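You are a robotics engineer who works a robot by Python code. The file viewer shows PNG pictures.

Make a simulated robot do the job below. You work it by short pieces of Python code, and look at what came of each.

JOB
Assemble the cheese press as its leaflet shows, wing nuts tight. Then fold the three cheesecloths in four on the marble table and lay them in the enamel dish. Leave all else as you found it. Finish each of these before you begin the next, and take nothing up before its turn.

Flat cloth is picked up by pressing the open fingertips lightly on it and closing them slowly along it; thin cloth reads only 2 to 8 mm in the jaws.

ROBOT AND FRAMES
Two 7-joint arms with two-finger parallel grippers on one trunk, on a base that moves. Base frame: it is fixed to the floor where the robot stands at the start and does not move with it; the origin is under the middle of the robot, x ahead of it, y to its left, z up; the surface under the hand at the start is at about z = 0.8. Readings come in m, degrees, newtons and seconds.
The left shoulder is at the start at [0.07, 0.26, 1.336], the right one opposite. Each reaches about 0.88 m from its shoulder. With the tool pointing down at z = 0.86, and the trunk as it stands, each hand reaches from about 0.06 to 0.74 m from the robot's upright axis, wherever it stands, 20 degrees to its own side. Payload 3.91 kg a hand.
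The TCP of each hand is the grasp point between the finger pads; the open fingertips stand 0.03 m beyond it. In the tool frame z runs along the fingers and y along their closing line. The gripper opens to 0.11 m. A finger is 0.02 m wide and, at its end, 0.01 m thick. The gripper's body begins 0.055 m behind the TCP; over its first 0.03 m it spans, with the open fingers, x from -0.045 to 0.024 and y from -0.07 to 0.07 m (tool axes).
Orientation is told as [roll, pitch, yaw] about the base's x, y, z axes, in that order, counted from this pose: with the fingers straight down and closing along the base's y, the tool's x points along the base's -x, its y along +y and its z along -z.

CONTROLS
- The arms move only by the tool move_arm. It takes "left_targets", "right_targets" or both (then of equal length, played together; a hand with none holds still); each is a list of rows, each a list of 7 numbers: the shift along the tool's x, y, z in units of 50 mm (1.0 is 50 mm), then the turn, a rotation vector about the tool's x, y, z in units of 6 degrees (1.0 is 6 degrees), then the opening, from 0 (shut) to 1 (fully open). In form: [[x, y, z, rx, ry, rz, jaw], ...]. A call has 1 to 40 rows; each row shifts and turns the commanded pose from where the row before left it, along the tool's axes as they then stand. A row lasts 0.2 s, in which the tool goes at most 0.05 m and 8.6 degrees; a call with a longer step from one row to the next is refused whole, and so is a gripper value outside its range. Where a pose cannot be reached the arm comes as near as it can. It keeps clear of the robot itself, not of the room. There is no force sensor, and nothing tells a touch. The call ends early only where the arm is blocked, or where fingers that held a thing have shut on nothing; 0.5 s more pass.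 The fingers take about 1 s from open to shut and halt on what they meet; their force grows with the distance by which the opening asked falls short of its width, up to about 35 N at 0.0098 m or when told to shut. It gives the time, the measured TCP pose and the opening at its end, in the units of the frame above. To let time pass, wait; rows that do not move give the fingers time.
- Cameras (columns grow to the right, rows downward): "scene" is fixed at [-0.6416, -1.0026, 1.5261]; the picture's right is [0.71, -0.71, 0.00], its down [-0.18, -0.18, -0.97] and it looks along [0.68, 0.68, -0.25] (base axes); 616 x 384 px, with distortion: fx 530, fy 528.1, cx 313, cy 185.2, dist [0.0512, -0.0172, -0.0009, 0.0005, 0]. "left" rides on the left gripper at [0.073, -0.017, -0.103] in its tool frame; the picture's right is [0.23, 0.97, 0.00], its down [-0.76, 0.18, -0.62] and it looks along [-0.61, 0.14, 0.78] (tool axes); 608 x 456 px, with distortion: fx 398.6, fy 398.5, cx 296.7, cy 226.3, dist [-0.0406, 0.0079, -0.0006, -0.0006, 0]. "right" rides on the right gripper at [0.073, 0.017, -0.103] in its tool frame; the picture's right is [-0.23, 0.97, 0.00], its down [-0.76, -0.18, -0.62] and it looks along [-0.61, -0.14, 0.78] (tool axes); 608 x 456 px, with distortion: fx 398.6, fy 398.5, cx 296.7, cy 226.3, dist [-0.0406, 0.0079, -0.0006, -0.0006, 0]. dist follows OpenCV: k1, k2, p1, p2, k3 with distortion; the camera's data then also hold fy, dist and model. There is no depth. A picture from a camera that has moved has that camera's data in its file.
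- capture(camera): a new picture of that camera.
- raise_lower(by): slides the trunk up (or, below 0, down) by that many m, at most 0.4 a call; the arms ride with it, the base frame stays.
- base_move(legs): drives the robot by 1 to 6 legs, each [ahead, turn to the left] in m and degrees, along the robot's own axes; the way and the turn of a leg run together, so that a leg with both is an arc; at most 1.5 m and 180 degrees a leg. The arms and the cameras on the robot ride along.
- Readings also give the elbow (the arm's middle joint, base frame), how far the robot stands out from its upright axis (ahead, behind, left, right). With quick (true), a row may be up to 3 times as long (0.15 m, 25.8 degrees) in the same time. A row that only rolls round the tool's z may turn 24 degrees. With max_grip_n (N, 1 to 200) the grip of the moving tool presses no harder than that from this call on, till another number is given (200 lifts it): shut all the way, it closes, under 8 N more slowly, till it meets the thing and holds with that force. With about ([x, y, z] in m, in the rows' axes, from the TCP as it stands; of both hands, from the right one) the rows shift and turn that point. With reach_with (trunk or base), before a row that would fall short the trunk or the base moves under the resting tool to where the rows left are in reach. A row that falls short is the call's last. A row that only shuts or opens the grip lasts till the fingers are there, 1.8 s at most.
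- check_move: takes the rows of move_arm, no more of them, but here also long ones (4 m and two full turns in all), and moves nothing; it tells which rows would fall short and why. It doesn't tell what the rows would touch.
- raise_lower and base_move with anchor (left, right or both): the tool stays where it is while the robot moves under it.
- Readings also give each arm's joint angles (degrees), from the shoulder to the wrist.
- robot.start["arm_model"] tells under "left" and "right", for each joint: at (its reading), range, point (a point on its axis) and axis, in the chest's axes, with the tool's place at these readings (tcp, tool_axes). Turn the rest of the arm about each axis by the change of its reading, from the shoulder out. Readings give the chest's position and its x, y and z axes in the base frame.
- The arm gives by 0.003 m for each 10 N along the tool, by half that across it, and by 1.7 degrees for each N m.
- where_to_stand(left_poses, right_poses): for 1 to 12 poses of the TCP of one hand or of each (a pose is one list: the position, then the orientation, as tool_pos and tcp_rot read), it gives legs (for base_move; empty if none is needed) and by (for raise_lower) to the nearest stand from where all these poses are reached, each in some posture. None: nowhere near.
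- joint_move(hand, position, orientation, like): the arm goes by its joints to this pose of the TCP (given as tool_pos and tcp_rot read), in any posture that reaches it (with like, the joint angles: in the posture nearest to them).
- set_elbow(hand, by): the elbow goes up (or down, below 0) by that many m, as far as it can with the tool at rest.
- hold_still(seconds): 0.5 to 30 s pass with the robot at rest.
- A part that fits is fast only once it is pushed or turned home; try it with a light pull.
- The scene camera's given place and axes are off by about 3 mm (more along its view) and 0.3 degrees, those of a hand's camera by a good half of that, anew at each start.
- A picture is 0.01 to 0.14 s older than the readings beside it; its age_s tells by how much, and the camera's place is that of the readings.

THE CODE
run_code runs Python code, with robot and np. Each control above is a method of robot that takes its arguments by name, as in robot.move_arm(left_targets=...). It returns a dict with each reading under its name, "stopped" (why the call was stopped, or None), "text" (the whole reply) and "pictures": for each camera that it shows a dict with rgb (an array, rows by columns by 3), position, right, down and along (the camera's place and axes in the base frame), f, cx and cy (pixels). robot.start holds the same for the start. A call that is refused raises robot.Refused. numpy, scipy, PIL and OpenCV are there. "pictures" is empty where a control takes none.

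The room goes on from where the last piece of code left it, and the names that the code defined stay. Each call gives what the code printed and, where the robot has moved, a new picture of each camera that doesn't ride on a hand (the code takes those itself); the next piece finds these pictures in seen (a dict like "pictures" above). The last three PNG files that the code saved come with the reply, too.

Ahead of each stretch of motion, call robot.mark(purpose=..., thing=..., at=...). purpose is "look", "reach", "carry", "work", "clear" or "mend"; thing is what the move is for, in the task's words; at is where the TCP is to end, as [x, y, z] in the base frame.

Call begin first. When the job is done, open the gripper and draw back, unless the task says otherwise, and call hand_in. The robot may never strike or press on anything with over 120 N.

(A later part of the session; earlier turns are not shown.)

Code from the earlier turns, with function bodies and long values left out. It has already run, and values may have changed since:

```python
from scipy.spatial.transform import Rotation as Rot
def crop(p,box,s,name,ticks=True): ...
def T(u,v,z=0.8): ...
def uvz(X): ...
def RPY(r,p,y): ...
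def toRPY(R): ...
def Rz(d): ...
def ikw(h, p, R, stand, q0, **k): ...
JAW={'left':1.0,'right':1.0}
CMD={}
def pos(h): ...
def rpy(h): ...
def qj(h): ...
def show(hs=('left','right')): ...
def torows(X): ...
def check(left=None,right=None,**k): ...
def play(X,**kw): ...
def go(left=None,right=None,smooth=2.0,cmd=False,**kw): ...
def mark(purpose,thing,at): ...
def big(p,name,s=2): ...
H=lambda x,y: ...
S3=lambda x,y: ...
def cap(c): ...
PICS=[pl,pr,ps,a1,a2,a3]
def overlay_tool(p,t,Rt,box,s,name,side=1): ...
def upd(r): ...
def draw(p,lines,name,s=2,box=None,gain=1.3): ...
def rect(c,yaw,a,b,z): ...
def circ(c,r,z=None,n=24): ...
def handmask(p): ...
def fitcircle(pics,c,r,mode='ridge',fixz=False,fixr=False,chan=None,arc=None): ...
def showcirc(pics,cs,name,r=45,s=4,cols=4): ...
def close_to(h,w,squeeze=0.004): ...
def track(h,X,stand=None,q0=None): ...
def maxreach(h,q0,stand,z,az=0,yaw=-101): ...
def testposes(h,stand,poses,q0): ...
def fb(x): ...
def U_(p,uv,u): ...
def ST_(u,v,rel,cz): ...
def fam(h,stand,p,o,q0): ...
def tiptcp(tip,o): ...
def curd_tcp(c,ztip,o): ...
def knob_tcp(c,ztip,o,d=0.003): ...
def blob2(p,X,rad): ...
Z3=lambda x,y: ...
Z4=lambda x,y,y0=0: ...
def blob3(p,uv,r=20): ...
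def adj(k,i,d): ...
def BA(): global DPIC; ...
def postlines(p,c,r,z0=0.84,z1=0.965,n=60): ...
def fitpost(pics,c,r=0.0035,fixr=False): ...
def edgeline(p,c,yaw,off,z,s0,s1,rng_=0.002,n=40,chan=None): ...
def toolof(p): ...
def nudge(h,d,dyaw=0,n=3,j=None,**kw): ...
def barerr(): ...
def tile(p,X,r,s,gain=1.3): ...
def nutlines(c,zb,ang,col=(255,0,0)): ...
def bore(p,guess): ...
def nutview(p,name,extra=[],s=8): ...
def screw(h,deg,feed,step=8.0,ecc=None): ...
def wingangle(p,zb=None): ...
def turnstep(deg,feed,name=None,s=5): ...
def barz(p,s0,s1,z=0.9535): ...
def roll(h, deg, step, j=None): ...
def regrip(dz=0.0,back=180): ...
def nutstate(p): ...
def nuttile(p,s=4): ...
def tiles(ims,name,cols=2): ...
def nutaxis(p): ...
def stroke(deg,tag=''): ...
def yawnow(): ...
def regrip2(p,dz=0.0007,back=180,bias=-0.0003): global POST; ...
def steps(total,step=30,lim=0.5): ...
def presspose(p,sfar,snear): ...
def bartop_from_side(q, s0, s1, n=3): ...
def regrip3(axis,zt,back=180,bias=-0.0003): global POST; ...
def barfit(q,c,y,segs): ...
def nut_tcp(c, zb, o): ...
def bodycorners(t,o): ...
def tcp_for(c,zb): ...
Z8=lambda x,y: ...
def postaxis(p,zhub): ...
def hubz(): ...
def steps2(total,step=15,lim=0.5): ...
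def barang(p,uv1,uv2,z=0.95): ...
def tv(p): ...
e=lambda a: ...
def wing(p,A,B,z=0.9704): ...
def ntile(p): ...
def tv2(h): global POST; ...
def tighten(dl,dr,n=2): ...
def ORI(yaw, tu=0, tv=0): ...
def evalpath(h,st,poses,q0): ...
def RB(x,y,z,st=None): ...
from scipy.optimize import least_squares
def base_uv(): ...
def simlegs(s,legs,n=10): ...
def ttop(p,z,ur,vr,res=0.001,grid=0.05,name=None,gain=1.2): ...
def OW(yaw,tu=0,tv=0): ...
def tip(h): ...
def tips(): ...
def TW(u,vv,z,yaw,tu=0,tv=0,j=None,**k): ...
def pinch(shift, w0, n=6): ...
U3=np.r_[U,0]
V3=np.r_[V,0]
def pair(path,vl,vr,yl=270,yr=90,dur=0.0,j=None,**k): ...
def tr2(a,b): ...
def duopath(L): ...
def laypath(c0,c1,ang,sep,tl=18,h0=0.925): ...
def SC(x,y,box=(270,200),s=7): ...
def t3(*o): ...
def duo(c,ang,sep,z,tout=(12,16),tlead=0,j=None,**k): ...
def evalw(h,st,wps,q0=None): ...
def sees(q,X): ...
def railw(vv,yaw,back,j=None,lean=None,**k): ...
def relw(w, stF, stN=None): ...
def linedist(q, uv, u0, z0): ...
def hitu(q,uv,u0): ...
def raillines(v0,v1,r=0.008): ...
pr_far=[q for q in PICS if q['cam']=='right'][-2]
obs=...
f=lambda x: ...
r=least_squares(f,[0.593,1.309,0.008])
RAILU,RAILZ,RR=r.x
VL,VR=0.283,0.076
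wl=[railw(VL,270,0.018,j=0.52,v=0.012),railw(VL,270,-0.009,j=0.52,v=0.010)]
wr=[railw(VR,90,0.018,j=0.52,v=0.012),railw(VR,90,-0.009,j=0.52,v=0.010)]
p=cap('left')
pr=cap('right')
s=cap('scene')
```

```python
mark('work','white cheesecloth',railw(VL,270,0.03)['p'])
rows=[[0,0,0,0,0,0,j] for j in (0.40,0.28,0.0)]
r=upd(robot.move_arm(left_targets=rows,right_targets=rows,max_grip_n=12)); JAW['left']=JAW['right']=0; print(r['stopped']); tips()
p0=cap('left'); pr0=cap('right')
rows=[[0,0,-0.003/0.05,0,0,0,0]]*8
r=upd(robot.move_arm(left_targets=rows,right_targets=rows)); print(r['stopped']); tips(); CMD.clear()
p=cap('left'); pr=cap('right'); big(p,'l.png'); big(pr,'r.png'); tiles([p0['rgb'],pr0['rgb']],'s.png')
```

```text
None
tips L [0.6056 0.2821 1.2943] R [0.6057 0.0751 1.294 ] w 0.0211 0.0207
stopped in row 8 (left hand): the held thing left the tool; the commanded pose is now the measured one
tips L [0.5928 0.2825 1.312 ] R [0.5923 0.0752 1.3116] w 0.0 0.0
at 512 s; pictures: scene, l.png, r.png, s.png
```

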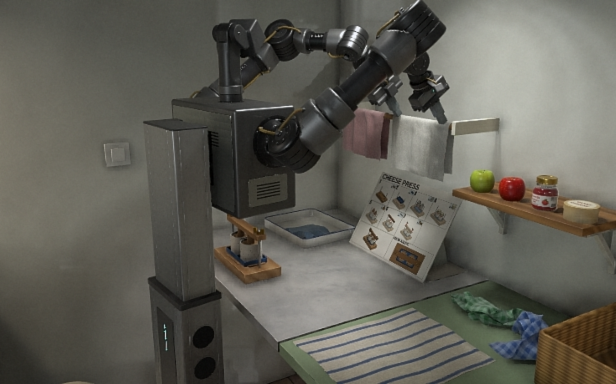

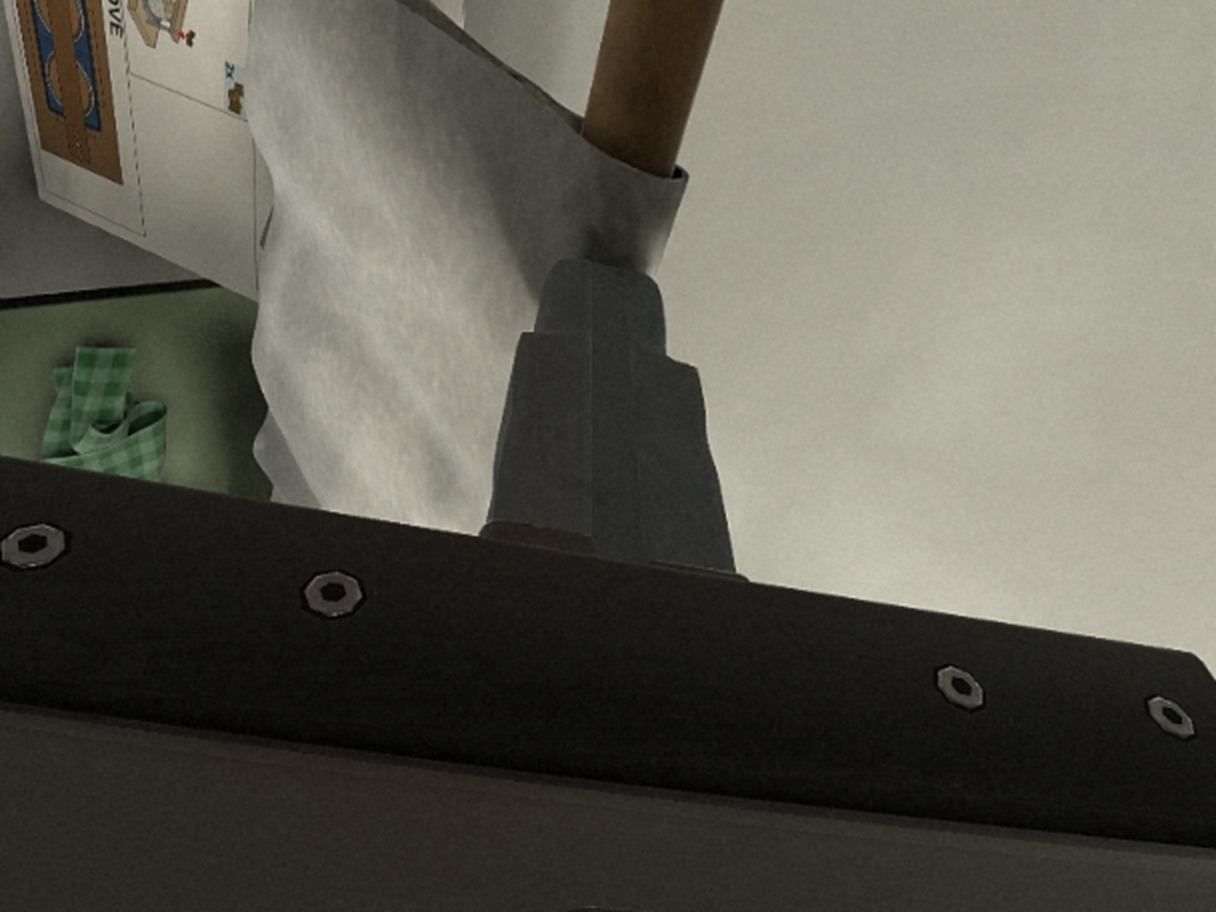

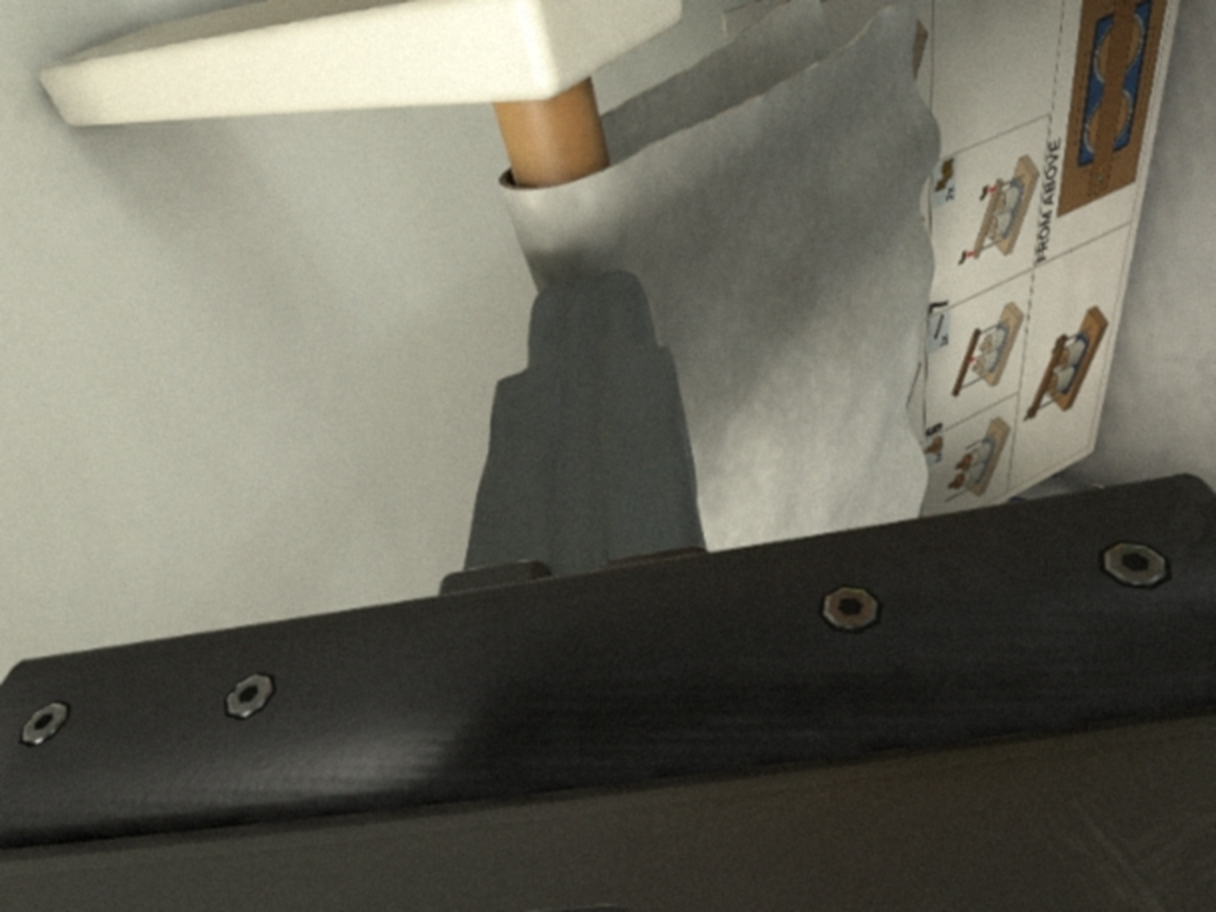

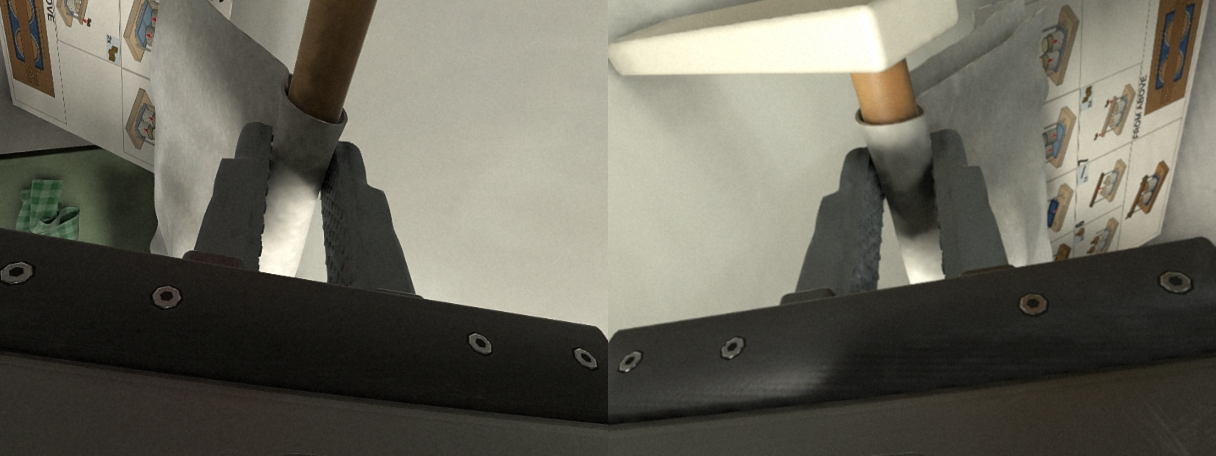

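```python
S=[cap('scene') for _ in range(4)]; s=dict(S[0]); s['rgb']=np.mean([q['rgb'] for q in S],0).astype(np.uint8); crop(s,(370,100,480,200),10,'s.png')
def R_(yaw,tu): return ORI(yaw,tu,0)
def evalR(h,st,poses,q0):
    q=np.array(q0,float); out=[]
    for tp,R in poses:
        q,e_,pts=ikw(h,T(*tp)-0.03*R[:,2],R,st,q,margin=3,it=200); out.append(f"   {h[0]} {'ok ' if e_<1e-3 else round(e_,3)} {q.round(0).astype(int).tolist()} el {uvz(pts[3]).round(2)} J5 {uvz(pts[4]).round(2)} J6 {uvz(pts[5]).round(2)}")
    print('\n'.join(out)); return q
b=base_uv()
for cz in (1.30,1.15):
    st=ST_(b[0],b[1],b[2],cz); print(cz)
    for h,v,yw in (('left',0.285,270),('right',0.072,90)):
        evalR(h,st,[((0.52,v,cz+0.03),R_(yw,50)),((0.5,v,1.22),R_(yw,75)),((0.5,v,1.15),R_(yw,100)),((0.53,v,1.10),R_(yw,120)),((0.6,v,1.16),R_(yw,135))],qj(h))
```

```text
1.3
   l ok  [141, -2, -106, 102, -68, -4, 98] el [0.23 0.5  1.59] J5 [0.3  0.28 1.52] J6 [0.35 0.29 1.47]
   l 0.014 [133, -20, -122, 122, -81, -42, 142] el [0.26 0.4  1.53] J5 [0.25 0.26 1.34] J6 [0.3  0.29 1.29]
   l 0.093 [114, -20, -136, 113, -81, -74, 139] el [0.33 0.41 1.42] J5 [0.31 0.28 1.23] J6 [0.34 0.33 1.18]
   l 0.047 [92, -15, -144, 94, -20, -112, 72] el [0.35 0.44 1.29] J5 [0.36 0.31 1.1 ] J6 [0.35 0.29 1.02]
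   l 0.034 [88, -20, -144, 68, -41, -112, 94] el [0.35 0.41 1.26] J5 [0.43 0.27 1.1 ] J6 [0.45 0.28 1.02]
   r ok  [151, 31, -118, 130, -73, -6, 101] el [ 0.25 -0.15  1.59] J5 [0.3  0.07 1.53] J6 [0.35 0.07 1.47]
   r 0.055 [137, -2, -144, 141, -81, -43, 155] el [0.32 0.07 1.56] J5 [0.3  0.16 1.34] J6 [0.34 0.11 1.3 ]
   r 0.036 [51, 40, -60, 141, -81, -112, 58] el [ 0.33 -0.19  1.12] J5 [0.33 0.03 1.2 ] J6 [0.3  0.06 1.14]
   r 0.103 [100, 24, -144, 124, -28, -112, 76] el [ 0.42 -0.09  1.34] J5 [0.38 0.06 1.16] J6 [0.36 0.08 1.09]
   r 0.104 [102, 20, -144, 108, -33, -112, 84] el [ 0.43 -0.06  1.35] J5 [0.45 0.08 1.17] J6 [0.45 0.09 1.09]
1.15
   l ok  [141, -2, -106, 102, -68, -4, 98] el [0.23 0.5  1.44] J5 [0.3  0.28 1.37] J6 [0.35 0.29 1.32]
   l ok  [148, -8, -110, 118, -76, -28, 123] el [0.2  0.46 1.46] J5 [0.23 0.27 1.32] J6 [0.29 0.29 1.28]
   l 0.06 [141, -20, -127, 123, -81, -53, 146] el [0.23 0.39 1.41] J5 [0.25 0.27 1.21] J6 [0.3  0.32 1.17]
   l 0.03 [115, -13, -144, 111, 4, -112, 53] el [0.33 0.46 1.28] J5 [0.35 0.34 1.08] J6 [0.35 0.3  1.02]
   l 0.012 [112, -16, -144, 89, -16, -112, 71] el [0.34 0.44 1.26] J5 [0.42 0.31 1.08] J6 [0.45 0.29 1.01]
   r ok  [151, 31, -118, 130, -73, -6, 101] el [ 0.25 -0.15  1.44] J5 [0.3  0.07 1.38] J6 [0.35 0.07 1.32]
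   r 0.02 [167, 10, -144, 141, -56, -30, 122] el [ 0.17 -0.04  1.51] J5 [0.25 0.1  1.34] J6 [0.31 0.08 1.29]
   r 0.095 [148, -5, -144, 141, -81, -43, 156] el [0.26 0.07 1.46] J5 [0.28 0.16 1.24] J6 [0.33 0.11 1.21]
   r 0.055 [69, 43, -67, 141, -81, -112, 61] el [ 0.37 -0.2   1.05] J5 [0.35 0.03 1.12] J6 [0.34 0.06 1.05]
   r 0.065 [121, 24, -144, 120, -39, -112, 85] el [ 0.39 -0.1   1.31] J5 [0.43 0.06 1.14] J6 [0.44 0.07 1.07]
at 512 s; pictures: s.png
```

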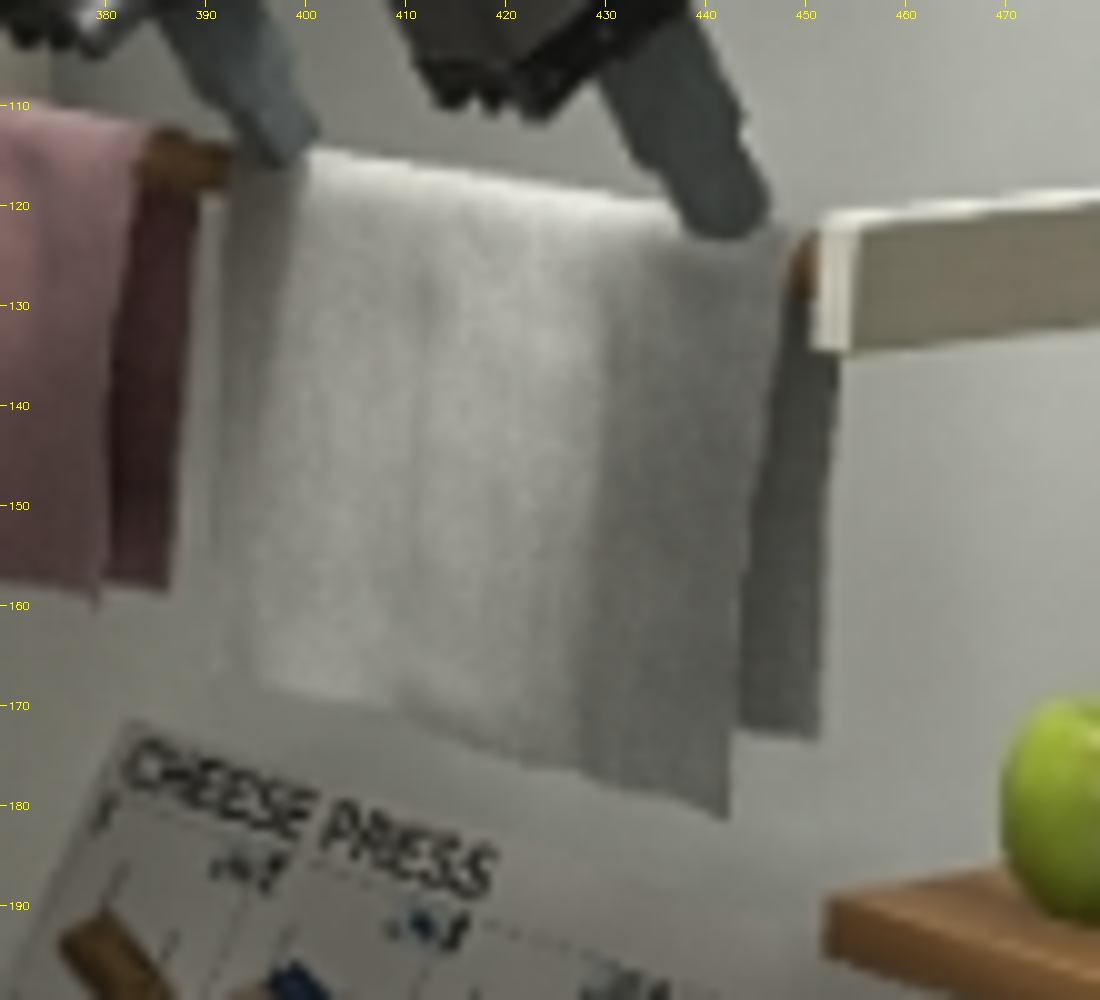

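```python
def cont(h,st,poses,q0,n=4,margin=4):
    # follow a path of (tip,R) by continuation; return worst error and the joint track
    q=np.array(q0,float); worst=0; Q=[]; P=[]
    for (a,Ra),(b_,Rb) in zip(poses[:-1],poses[1:]):
        rv=Rot.from_matrix(Rb@Ra.T).as_rotvec()
        for f_ in np.linspace(0,1,n+1)[1:]:
            R=Rot.from_rotvec(rv*f_).as_matrix()@Ra; tp=np.array(a)*(1-f_)+np.array(b_)*f_
            q,e_,pts=ikw(h,T(*tp)-0.03*R[:,2],R,st,q,margin=margin,it=60); worst=max(worst,e_)
        Q.append(q); P.append(pts)
    return worst,Q,P
res=[]
for su in (-0.13,-0.19,-0.25):
  for cz in (1.0,1.1,1.2):
    for tu in (120,135):
        st=ST_(su,0.225,4,cz); line=f'{su} {cz} tu{tu}:'
        for h,v,yw in (('left',0.285,270),('right',0.072,90)):
            poses=[((0.45,v,cz+0.02),R_(yw,40)),((0.5,v,1.12),R_(yw,70)),((0.54,v,1.10),R_(yw,100)),((0.56,v,1.11),R_(yw,tu)),((0.6,v,1.15),R_(yw,tu))]
            w_,Q,P=cont(h,st,poses,qj(h)); line+=f'  {h[0]} {w_:.3f} {Q[-1].round(0).astype(int).tolist()} el {uvz(P[-1][3]).round(2)}'
        print(line)
```

```text
-0.13 1.0 tu120:  l 0.024 [130, -17, -143, 83, -68, -72, 124] el [0.22 0.38 1.21]  r 0.014 [129, 10, -137, 101, -79, -89, 123] el [ 0.27 -0.05  1.22]
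-0.13 1.0 tu135:  l 0.025 [119, -13, -137, 73, -65, -94, 113] el [0.26 0.41 1.16]  r 0.022 [125, 10, -143, 96, -53, -105, 103] el [ 0.28 -0.06  1.19]
-0.13 1.1 tu120:  l 0.033 [112, -10, -130, 80, -77, -92, 118] el [0.28 0.42 1.22]  r 0.016 [121, 13, -143, 104, -42, -101, 92] el [ 0.29 -0.07  1.27]
-0.13 1.1 tu135:  l 0.034 [110, -12, -143, 76, -38, -104, 92] el [0.28 0.42 1.2 ]  r 0.043 [114, 10, -143, 94, -49, -111, 100] el [ 0.31 -0.05  1.23]
-0.13 1.2 tu120:  l 0.042 [103, -10, -136, 79, -52, -100, 99] el [0.29 0.43 1.26]  r 0.023 [107, 12, -143, 98, -46, -110, 98] el [ 0.33 -0.06  1.29]
-0.13 1.2 tu135:  l 0.034 [95, -15, -143, 63, -55, -109, 108] el [0.29 0.4  1.21]  r 0.066 [103, 8, -143, 87, -49, -111, 103] el [ 0.33 -0.04  1.26]
-0.19 1.0 tu120:  l 0.000 [124, -10, -143, 73, -25, -72, 79] el [0.19 0.43 1.19]  r 0.022 [129, 13, -143, 93, -23, -82, 72] el [ 0.21 -0.07  1.22]
-0.19 1.0 tu135:  l 0.024 [118, -12, -143, 65, -25, -86, 79] el [0.2  0.42 1.15]  r 0.017 [116, 2, -143, 73, -80, -99, 133] el [ 0.25 -0.    1.15]
-0.19 1.1 tu120:  l 0.006 [114, -9, -143, 74, -17, -82, 71] el [0.22 0.44 1.23]  r 0.012 [113, 4, -143, 83, -80, -93, 132] el [ 0.25 -0.01  1.23]
-0.19 1.1 tu135:  l 0.030 [104, -19, -143, 54, -57, -91, 109] el [0.22 0.37 1.16]  r 0.015 [105, 2, -143, 67, -80, -107, 135] el [ 0.27 -0.    1.17]
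-0.19 1.2 tu120:  l 0.021 [103, -13, -143, 68, -34, -89, 87] el [0.23 0.41 1.26]  r 0.005 [101, 3, -143, 75, -80, -101, 134] el [ 0.27 -0.01  1.25]
-0.19 1.2 tu135:  l 0.041 [93, -19, -143, 51, -56, -97, 109] el [0.22 0.37 1.2 ]  r 0.032 [91, 0, -143, 55, -80, -111, 138] el [0.27 0.02 1.18]
-0.25 1.0 tu120:  l 0.000 [115, -9, -143, 54, -3, -61, 57] el [0.15 0.43 1.13]  r 0.000 [110, 21, -131, 72, 40, -59, 4] el [ 0.19 -0.12  1.1 ]
-0.25 1.0 tu135:  l 0.000 [94, -13, -137, 21, 36, -52, 21] el [0.17 0.41 1.  ]  r 0.004 [100, 14, -137, 51, 63, -56, -3] el [ 0.21 -0.07  1.04]
-0.25 1.1 tu120:  l 0.000 [96, -5, -133, 47, 35, -60, 14] el [0.18 0.46 1.12]  r 0.000 [98, 19, -135, 67, 58, -60, -6] el [ 0.21 -0.1   1.13]
-0.25 1.1 tu135:  l 0.053 [80, -17, -143, 6, 37, -50, 26] el [0.16 0.39 1.02]  r 0.000 [78, 12, -104, 41, 70, -27, -23] el [ 0.21 -0.06  1.01]
-0.25 1.2 tu120:  l 0.000 [82, -9, -136, 32, 43, -56, 12] el [0.17 0.43 1.13]  r 0.008 [86, 15, -138, 56, 67, -59, -6] el [ 0.21 -0.08  1.15]
-0.25 1.2 tu135:  l 0.027 [72, -16, -143, 6, 43, -51, 22] el [0.14 0.39 1.07]  r 0.001 [63, -3, -64, 14, 66, 15, -28] el [0.18 0.04 1.04]
at 512 s; pictures: none, as the robot has not moved
```

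```python
Ls=[q for q in PICS if q['cam']=='left']; Rs=[q for q in PICS if q['cam']=='right']
p_far=Ls[-5]; print(uvz(p_far['position']))
print('shelf corner',t3((p_far,H(388,430)),(s,(452.5,189.5))),t3((p_far,H(445,412)),(s,(470,186.5))))
print('apple',t3((p_far,H(443,515)),(s,(482,181))))
print('front hem right corner',t3((pr,H(893,3)),(s,(442.4,181.2))),hitu(s,(442.4,181.2),0.585))
print('back hem right corner',hitu(s,(451.3,173.3),0.615))
crop(pr,(380,0,500,120),8,'r.png'); crop(p,(100,0,260,260),4,'l.png')
def ORS(h,beta,pitch,up=True):
    # side grip: tool axis turned inward by beta, then pitched down about v by pitch; camera up (or down)
    sg=-1 if h=='left' else 1
    z=np.cos(np.radians(beta))*U3+sg*np.sin(np.radians(beta))*V3; x=np.array([0,0,1. if up else -1.]); R=np.c_[x,np.cross(z,x),z]
    return Rot.from_rotvec(V3*np.radians(pitch)).as_matrix()@R
b=base_uv()
for su in (b[0],-0.13):
  for cz in (1.15,1.30):
    st=ST_(su,b[1],b[2] if su==b[0] else 4,cz); print(su,cz)
    for h,v in (('left',0.29),('right',0.065)):
        sg=1 if h=='left' else -1; q0=qj(h).copy(); q0[6]=0
        evalR(h,st,[((0.55,v+sg*0.04,1.2),ORS(h,43,30)),((0.60,v,1.155),ORS(h,43,15)),((0.60,v,1.155),ORS(h,43,0)),((0.33,v,1.2),ORS(h,43,60)),((0.45,v,0.97),ORS(h,35,90)),((0.29,v,0.82),ORS(h,35,90))],q0)
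```

```text
[0.3447 0.3341 1.4514]
shelf corner (array([0.5873, 0.0085, 1.1256]), [0.004, 0.004]) (array([ 0.6414, -0.0013,  1.1247]), [0.0027, 0.0027])
apple (array([ 0.6227, -0.0622,  1.1577]), [0.0018, 0.0018])
front hem right corner (array([0.5995, 0.0669, 1.1337]), [0.0007, 0.0007]) [0.585  0.0529 1.1385]
back hem right corner [0.615  0.0488 1.1602]
-0.0516 1.15
   l ok  [122, 33, -105, 109, -22, -6, -37] el [0.24 0.73 1.32] J5 [0.37 0.54 1.31] J6 [0.41 0.48 1.28]
   l ok  [110, 27, -107, 105, -6, -20, -59] el [0.29 0.7  1.26] J5 [0.41 0.51 1.22] J6 [0.44 0.44 1.2 ]
   l ok  [103, 28, -109, 107, 12, -26, -82] el [0.3  0.71 1.22] J5 [0.41 0.51 1.16] J6 [0.44 0.44 1.15]
   l ok  [142, 33, -100, 133, -31, 8, 13] el [0.16 0.72 1.41] J5 [0.21 0.49 1.38] J6 [0.25 0.44 1.34]
   l ok  [113, 18, -116, 102, -30, 23, -2] el [0.31 0.65 1.28] J5 [0.42 0.46 1.21] J6 [0.45 0.42 1.15]
   l ok  [97, 20, -123, 129, -25, -15, -3] el [0.33 0.66 1.18] J5 [0.31 0.46 1.06] J6 [0.29 0.42 1.  ]
   r ok  [140, 73, -116, 120, -34, 6, -47] el [ 0.2  -0.34  1.25] J5 [ 0.36 -0.17  1.31] J6 [ 0.41 -0.12  1.28]
   r ok  [123, 68, -120, 120, -9, -11, -66] el [ 0.25 -0.32  1.23] J5 [ 0.4  -0.15  1.21] J6 [ 0.44 -0.08  1.2 ]
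   r ok  [114, 70, -120, 122, 10, -15, -87] el [ 0.25 -0.33  1.2 ] J5 [ 0.4  -0.15  1.16] J6 [ 0.44 -0.08  1.16]
   r 0.012 [167, 72, -113, 141, -50, 33, 4] el [ 0.15 -0.35  1.29] J5 [ 0.2  -0.14  1.37] J6 [ 0.26 -0.09  1.35]
   r ok  [128, 57, -132, 120, -37, 24, -13] el [ 0.29 -0.28  1.27] J5 [ 0.42 -0.1   1.21] J6 [ 0.45 -0.06  1.15]
   r 0.008 [107, 64, -144, 141, -23, -9, -26] el [ 0.28 -0.31  1.18] J5 [ 0.31 -0.11  1.05] J6 [ 0.3  -0.06  1.  ]
-0.0516 1.3
   l ok  [106, 34, -112, 114, -8, -19, -53] el [0.27 0.74 1.38] J5 [0.38 0.54 1.31] J6 [0.41 0.48 1.28]
   l ok  [92, 26, -113, 103, 12, -24, -78] el [0.31 0.7  1.3 ] J5 [0.42 0.51 1.21] J6 [0.44 0.44 1.2 ]
   l ok  [85, 25, -115, 101, 30, -23, -100] el [0.31 0.7  1.25] J5 [0.41 0.51 1.15] J6 [0.44 0.44 1.16]
   l 0.011 [140, 19, -136, 141, 0, -16, -4] el [0.21 0.65 1.57] J5 [0.26 0.49 1.4 ] J6 [0.26 0.44 1.34]
   l ok  [107, 6, -144, 98, -1, 14, -2] el [0.34 0.58 1.39] J5 [0.43 0.46 1.21] J6 [0.45 0.42 1.15]
   l ok  [84, 10, -144, 112, -2, -16, -18] el [0.34 0.61 1.24] J5 [0.31 0.46 1.06] J6 [0.29 0.42 1.  ]
   r ok  [118, 78, -122, 125, -15, -6, -64] el [ 0.21 -0.35  1.34] J5 [ 0.37 -0.18  1.31] J6 [ 0.41 -0.12  1.28]
   r ok  [100, 67, -126, 118, 16, -13, -86] el [ 0.27 -0.31  1.31] J5 [ 0.4  -0.15  1.21] J6 [ 0.44 -0.08  1.2 ]
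   r ok  [90, 65, -125, 116, 36, -11, -105] el [ 0.28 -0.31  1.28] J5 [ 0.39 -0.15  1.15] J6 [ 0.44 -0.09  1.16]
   r 0.06 [159, 77, -144, 141, -37, 21, -23] el [ 0.16 -0.36  1.39] J5 [ 0.29 -0.16  1.39] J6 [ 0.33 -0.11  1.35]
   r ok  [110, 51, -143, 115, -19, 12, -23] el [ 0.34 -0.25  1.36] J5 [ 0.44 -0.1   1.22] J6 [ 0.45 -0.06  1.15]
   r ok  [79, 55, -144, 123, -3, -14, -43] el [ 0.32 -0.27  1.23] J5 [ 0.3  -0.12  1.05] J6 [ 0.29 -0.06  1.  ]
-0.13 1.15
   l ok  [121, 32, -109, 96, -19, 1, -42] el [0.2  0.7  1.31] J5 [0.36 0.53 1.31] J6 [0.41 0.48 1.28]
   l ok  [109, 26, -111, 91, -2, -11, -60] el [0.25 0.67 1.26] J5 [0.4  0.5  1.22] J6 [0.44 0.44 1.2 ]
   l ok  [104, 27, -113, 92, 14, -17, -78] el [0.25 0.68 1.22] J5 [0.4  0.51 1.16] J6 [0.44 0.44 1.15]
   l ok  [137, 35, -103, 123, -34, 11, 3] el [0.14 0.71 1.39] J5 [0.21 0.49 1.38] J6 [0.25 0.44 1.34]
   l ok  [111, 18, -117, 87, -33, 32, -9] el [0.26 0.62 1.27] J5 [0.41 0.45 1.21] J6 [0.45 0.42 1.15]
   l ok  [97, 24, -121, 118, -27, -4, -7] el [0.27 0.66 1.18] J5 [0.3  0.46 1.06] J6 [0.29 0.42 1.  ]
   r ok  [128, 58, -116, 101, -23, 12, -51] el [ 0.16 -0.3   1.28] J5 [ 0.35 -0.17  1.3 ] J6 [ 0.41 -0.12  1.28]
   r ok  [114, 54, -116, 100, -3, -1, -66] el [ 0.21 -0.28  1.24] J5 [ 0.39 -0.14  1.21] J6 [ 0.44 -0.08  1.2 ]
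   r ok  [107, 55, -116, 101, 13, -6, -83] el [ 0.21 -0.29  1.21] J5 [ 0.39 -0.14  1.16] J6 [ 0.44 -0.08  1.16]
   r ok  [149, 64, -111, 129, -45, 25, -9] el [ 0.09 -0.33  1.31] J5 [ 0.19 -0.13  1.37] J6 [ 0.25 -0.08  1.34]
   r ok  [118, 44, -125, 98, -38, 34, -20] el [ 0.24 -0.24  1.27] J5 [ 0.41 -0.09  1.21] J6 [ 0.45 -0.06  1.15]
   r ok  [102, 56, -130, 127, -29, 2, -23] el [ 0.21 -0.29  1.18] J5 [ 0.29 -0.1   1.06] J6 [ 0.29 -0.06  1.  ]
-0.13 1.3
   l ok  [106, 33, -116, 100, -5, -10, -53] el [0.23 0.71 1.38] J5 [0.37 0.54 1.31] J6 [0.41 0.48 1.28]
   l ok  [94, 25, -117, 88, 13, -14, -72] el [0.27 0.67 1.31] J5 [0.41 0.5  1.21] J6 [0.44 0.44 1.2 ]
   l ok  [88, 24, -119, 86, 30, -16, -90] el [0.27 0.66 1.27] J5 [0.4  0.51 1.15] J6 [0.44 0.44 1.15]
   l ok  [124, 33, -117, 133, -23, -12, -7] el [0.19 0.71 1.48] J5 [0.24 0.49 1.39] J6 [0.25 0.44 1.34]
   l ok  [97, 15, -126, 82, -23, 24, -14] el [0.29 0.6  1.33] J5 [0.42 0.45 1.21] J6 [0.45 0.42 1.15]
   l ok  [81, 19, -131, 102, -13, -6, -21] el [0.27 0.63 1.22] J5 [0.3  0.46 1.06] J6 [0.29 0.42 1.  ]
   r ok  [111, 61, -120, 106, -7, 3, -62] el [ 0.18 -0.31  1.36] J5 [ 0.36 -0.18  1.31] J6 [ 0.41 -0.12  1.28]
   r ok  [96, 52, -120, 97, 14, -4, -78] el [ 0.23 -0.28  1.31] J5 [ 0.39 -0.14  1.21] J6 [ 0.44 -0.08  1.2 ]
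   r ok  [88, 51, -120, 95, 31, -4, -94] el [ 0.23 -0.27  1.28] J5 [ 0.39 -0.14  1.15] J6 [ 0.44 -0.08  1.16]
   r ok  [133, 69, -122, 140, -35, 3, -21] el [ 0.11 -0.34  1.4 ] J5 [ 0.22 -0.14  1.39] J6 [ 0.25 -0.08  1.34]
   r ok  [101, 41, -130, 93, -26, 25, -26] el [ 0.27 -0.22  1.34] J5 [ 0.42 -0.09  1.22] J6 [ 0.45 -0.06  1.15]
   r ok  [81, 47, -135, 110, -12, -1, -37] el [ 0.24 -0.26  1.24] J5 [ 0.29 -0.11  1.06] J6 [ 0.29 -0.06  1.  ]
at 512 s; pictures: r.png, l.png
```

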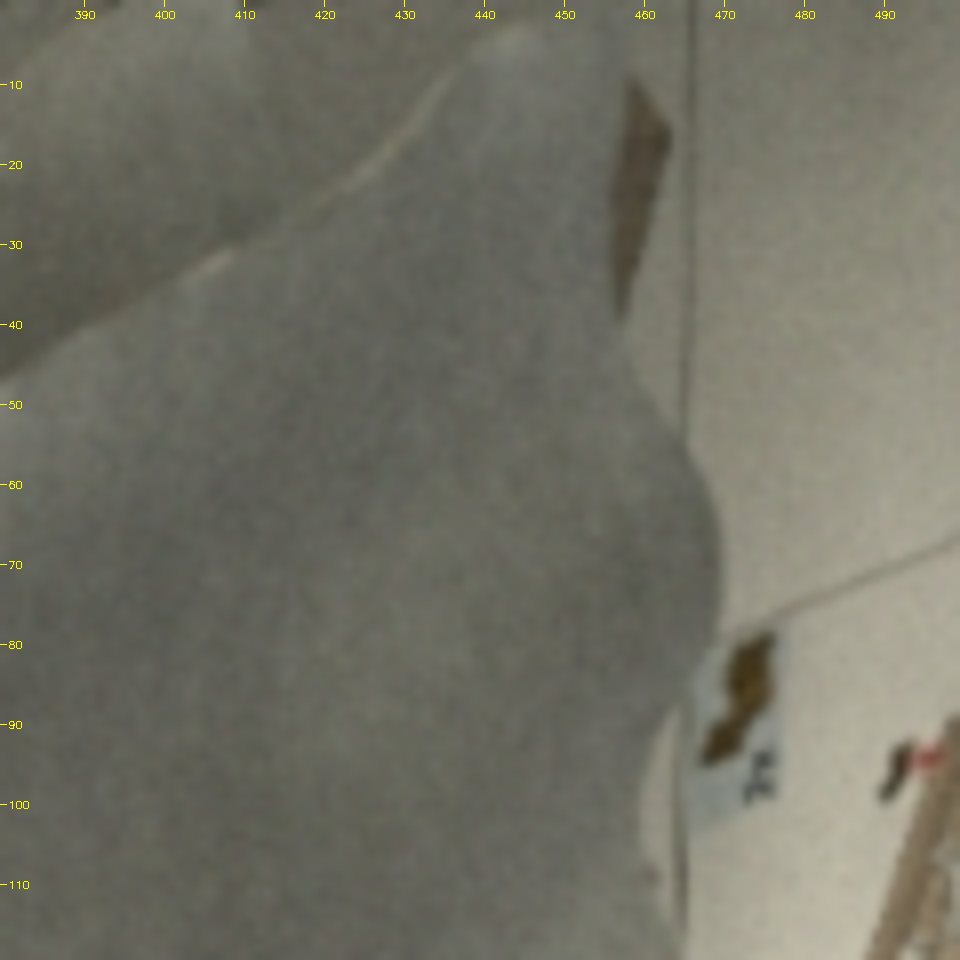

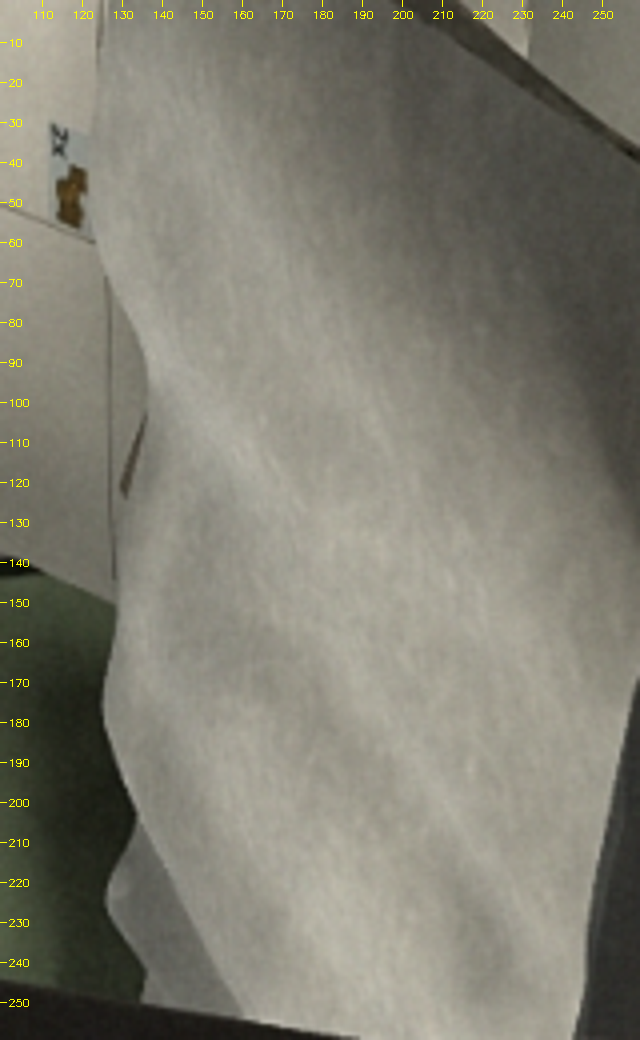

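```python
def side(h,c,ang,hw,z,beta,pitch):
    # c: centre between hands; ang: direction in which the cloth leaves the hands
    sg=1 if h=='left' else -1; q=np.array(c)+sg*hw*e(ang+90)
    return ((q[0],q[1],z),Rz(ang)@ORS(h,beta,pitch))
b=base_uv(); print(b)
Fh=ST_(b[0],b[1],b[2],1.30)
for back in (0.06,):
  g=np.array(b[:2])-back*e(b[2]); Gl=ST_(g[0],g[1],b[2],1.155)
  for h in ('left','right'):
    q0=qj(h).copy(); q0[6]=-40
    print('pull'); q=evalR(h,Fh,[side(h,(0.59,0.18),0,0.103,1.15,35,10),side(h,(0.47,0.19),0,0.103,1.27,40,45),side(h,(0.36,0.21),4,0.103,1.46,35,75),side(h,(0.36,0.21),4,0.103,1.46,35,90)],q0)
    C=np.array([0.36,0.245]); ang=8; A=e(ang)
    print('lay'); evalR(h,Gl,[side(h,C-0.12*A,ang,0.103,1.135,35,90),side(h,C+0.09*A,ang,0.103,0.94,35,80),side(h,C-0.08*A,ang,0.103,0.82,35,90)],q)
  wl,wr=duopath([duo(C,ang,0.125,0.80,(7,21)),duo(C,ang,0.125,0.94,(7,21)),duo(C+[0.06,0.03],66,0.125,0.94,(7,21),-30),duo(C+[-0.03,0.09],66,0.125,0.82,(7,21),-18)])
  evalw('left',Gl,wl,[110,0,-115,90,-60,30,0]); evalw('right',Gl,wr,[110,0,-115,120,-60,0,40])
```

```text
[-0.0516  0.2432  8.1   ]
pull
   l ok  [93, 22, -120, 107, 23, -40, -85] el [0.32 0.68 1.3 ] J5 [0.39 0.48 1.19] J6 [0.41 0.41 1.18]
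   l ok  [126, 28, -111, 123, -26, -12, -16] el [0.24 0.7  1.5 ] J5 [0.32 0.49 1.44] J6 [0.35 0.43 1.39]
   l ok  [152, 27, -101, 105, -41, 45, 15] el [0.13 0.68 1.61] J5 [0.23 0.47 1.66] J6 [0.3  0.44 1.63]
   l ok  [148, 24, -101, 95, -42, 59, 18] el [0.16 0.66 1.6 ] J5 [0.28 0.47 1.66] J6 [0.34 0.44 1.64]
lay
   l ok  [136, 36, -99, 134, -38, 27, 31] el [0.12 0.73 1.38] J5 [0.17 0.51 1.36] J6 [0.21 0.46 1.32]
   l ok  [107, 28, -114, 105, -34, 9, -12] el [0.23 0.7  1.25] J5 [0.36 0.52 1.18] J6 [0.39 0.48 1.12]
   l ok  [93, 31, -119, 127, -30, -13, -6] el [0.23 0.72 1.16] J5 [0.26 0.51 1.06] J6 [0.25 0.46 1.  ]
pull
   r ok  [88, 65, -117, 124, 23, -29, -98] el [ 0.28 -0.31  1.28] J5 [ 0.38 -0.12  1.18] J6 [ 0.41 -0.05  1.18]
   r ok  [135, 68, -112, 138, -42, -4, -22] el [ 0.23 -0.32  1.41] J5 [ 0.31 -0.11  1.43] J6 [ 0.35 -0.05  1.39]
   r ok  [159, 49, -103, 111, -61, 52, 1] el [ 0.19 -0.25  1.55] J5 [ 0.26 -0.05  1.66] J6 [ 0.33 -0.02  1.63]
   r ok  [156, 45, -106, 102, -64, 65, 0] el [ 0.21 -0.23  1.56] J5 [ 0.31 -0.04  1.67] J6 [ 0.38 -0.02  1.64]
lay
   r ok  [137, 55, -99, 136, -47, 38, 18] el [ 0.2  -0.28  1.33] J5 [ 0.23 -0.05  1.36] J6 [0.27 0.   1.32]
   r ok  [107, 44, -112, 107, -40, 15, -24] el [ 0.31 -0.21  1.23] J5 [ 0.43 -0.01  1.18] J6 [0.45 0.03 1.12]
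   r ok  [93, 51, -118, 130, -35, -4, -20] el [ 0.29 -0.25  1.15] J5 [ 0.32 -0.04  1.06] J6 [0.31 0.01 1.  ]
   l ok  [98, -17, -127, 62, -59, 32, -7] el [0.29 0.42 1.19] J5 [0.42 0.25 1.09]
   l ok  [114, -15, -121, 66, -66, 43, -8] el [0.27 0.42 1.28] J5 [0.41 0.24 1.22]
   l ok  [103, 19, -100, 108, -58, -12, 56] el [0.26 0.65 1.23] J5 [0.34 0.43 1.2 ]
   l ok  [93, 25, -107, 117, -59, -16, 56] el [0.25 0.68 1.17] J5 [0.31 0.47 1.1 ]
   r ok  [104, -9, -126, 128, -65, -26, 43] el [0.34 0.12 1.23] J5 [0.21 0.25 1.08]
   r ok  [124, -2, -111, 135, -65, -5, 43] el [0.3  0.07 1.36] J5 [0.2  0.23 1.22]
   r ok  [121, 3, -120, 132, -69, -25, -21] el [0.32 0.04 1.34] J5 [0.24 0.21 1.19]
   r ok  [105, -9, -123, 128, -66, -34, -13] el [0.34 0.12 1.23] J5 [0.21 0.25 1.09]
at 512 s; pictures: none, as the robot has not moved
```

```python
from scipy.spatial.transform import Slerp
def K(tp=None,R=None,j=None,v=0.035,w=7.5,n=0): return dict(tp=None if tp is None else T(*tp),R=R,j=j,v=v,w=w,n=n)
def fromW(w,**k):
    R=RPY(*w['o']); d=dict(tp=np.array(w['p'])+0.03*R[:,2],R=R,j=w['j'],v=w['v'],w=w['w'],n=w['n']); d.update(k); return d
def planR(paths,smooth=2.0,cmd=True):
    PP={}
    for h,ks in paths.items():
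        p0,o0=CMD[h] if (cmd and h in CMD) else (pos(h),rpy(h)); R=RPY(*o0)
        P=[np.array(p0)+0.03*R[:,2]]; Rs=[R]; J=[JAW[h]]; ts=[0.]
        for k in ks:
            P.append(P[-1] if k['tp'] is None else k['tp']); Rs.append(Rs[-1] if k['R'] is None else k['R']); J.append(J[-1] if k['j'] is None else k['j'])
            an=np.degrees(Rot.from_matrix(Rs[-1]@Rs[-2].T).magnitude())
            ts.append(ts[-1]+max(np.linalg.norm(P[-1]-P[-2])/k['v'],an/k['w'],k['n'],1e-3))
        PP[h]=[np.array(P),Rs,np.array(J),np.array(ts)]
    if len(PP)==2 and len({len(a[3]) for a in PP.values()})==1:   # same number of keyframes: keep them in step
        dt=np.maximum(*[np.diff(a[3]) for a in PP.values()])
        for a in PP.values(): a[3]=np.r_[0,np.cumsum(dt)]
    N=max(int(np.ceil(a[3][-1]+smooth-1e-6)) for a in PP.values()); out={}
    for h,(P,Rs,J,ts) in PP.items():
        sl=Slerp(ts,Rot.from_matrix(np.array(Rs))); sc=(N-smooth)/ts[-1]; X=[]
        for i in range(N+1):
            tt=np.clip((i-np.linspace(0,smooth,21))/sc,0,ts[-1]); R=sl(tt).mean().as_matrix()
            tp=np.array([np.interp(tt,ts,P[:,c]).mean() for c in range(3)])
            X.append(np.r_[tp-0.03*R[:,2],toRPY(R),np.interp(tt,ts,J).mean()])
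        out[h]=np.array(X)
    return out
def checkX(X):
    n=len(next(iter(X.values())))-1
    if n>40: X={h:x[np.unique(np.round(np.linspace(0,n,41)).astype(int))] for h,x in X.items()}
    r=robot.check_move(**{h+'_targets':torows(x) for h,x in X.items()}); print(n,'rows:',r['text']); return 'short' not in r['text']
def hull(h,x):
    R=RPY(*x[3:6]); w=x[6]*0.055; sg=-1 if h=='left' else 1
    pts=[[a,b_,c] for a in(-0.045,0.024) for b_ in(-0.07,0.07) for c in(-0.055,-0.085)]+[[a,sg*b_,c] for a in(0.065,0.105) for b_ in(0.0,0.035) for c in(-0.10,-0.135)]+[[a,b_,0.03] for a in(-0.01,0.01) for b_ in(-w-0.01,w+0.01)]
    return np.array([uvz(x[:3]+R@np.array(q)) for q in pts])
def report(X,step=3):
    for h,x in X.items():
        tr=track(h,x[::step]); Hh=np.array([hull(h,a) for a in x]); el=np.array([uvz(t[2][3]) for t in tr])
        print(h,'hand u',Hh[...,0].min().round(3),Hh[...,0].max().round(3),'v',Hh[...,1].min().round(3),Hh[...,1].max().round(3),'z min',Hh[...,2].min().round(3),'| elbow u max',el[:,0].max().round(2),'v',el[:,1].min().round(2),el[:,1].max().round(2),'ik',round(max(t[1] for t in tr),3))
CMD.clear()
kl=[fromW(railw(0.283,270,0.06,j=0.2,v=0.025)),K((0.515,0.32,1.28),ORS('left',20,40)@Rz(-55),0.4),K((0.52,0.335,1.175),ORS('left',32,14),0.5)]
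kr=[fromW(railw(0.076,90,0.06,j=0.2,v=0.025)),K((0.515,0.04,1.28),ORS('right',20,40)@Rz(55),0.4),K((0.52,0.03,1.175),ORS('right',32,14),0.5)]
for h,ks in (('left',kl),('right',kr)): print([np.degrees(Rot.from_matrix(b_['R']@a['R'].T).magnitude()).round() for a,b_ in zip(ks[:-1],ks[1:])])
X=planR({'left':kl,'right':kr}); checkX(X); report(X)
print(np.array([hull('right',a)[:,0].max() for a in X['right']]).round(3))
```

```text
[np.float64(44.0), np.float64(71.0)]
[np.float64(44.0), np.float64(71.0)]
20 rows: every row is in reach
left hand u 0.378 0.601 v 0.237 0.475 z min 1.14 | elbow u max 0.29 v 0.47 0.73 ik 0.0
right hand u 0.378 0.6 v -0.114 0.12 z min 1.14 | elbow u max 0.3 v -0.35 -0.13 ik 0.001
[0.6   0.598 0.591 0.583 0.576 0.568 0.561 0.552 0.544 0.536 0.531 0.528
 0.526 0.523 0.527 0.53  0.534 0.536 0.539 0.541 0.542]
at 512 s; pictures: scene
```

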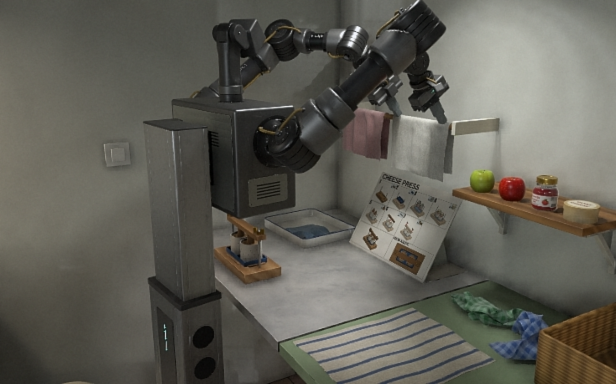

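```python
mark('mend','white cheesecloth',T(0.575,0.31,1.16))
play(X,max_grip_n=200); tips(); show()
p=cap('left'); pr=cap('right'); big(p,'l.png'); big(pr,'r.png'); s=cap('scene'); crop(s,(350,100,500,230),7,'s.png')
```

```text
tips L [0.5191 0.3351 1.1751] R [0.5196 0.0296 1.175 ] w 0.053 0.0544
t 516.9 stopped None base [0.1631, 0.1633, -6.9] chest z 1.3014
  left [0.7184 0.1261 1.1812] [ 32.   76.1 164.9] w 0.053 q [  94.9   32.9 -115.6  126.2   14.5  -50.1  -83.8] elbow uvz [0.28 0.74 1.32]
  right [ 0.6316 -0.1998  1.1812] [-31.2  76.  165.8] w 0.0544 q [  95.6   80.1 -118.2  138.9   12.3  -33.3  -94.4] elbow uvz [ 0.2  -0.35  1.3 ]
at 517 s; pictures: scene, l.png, r.png, s.png
```

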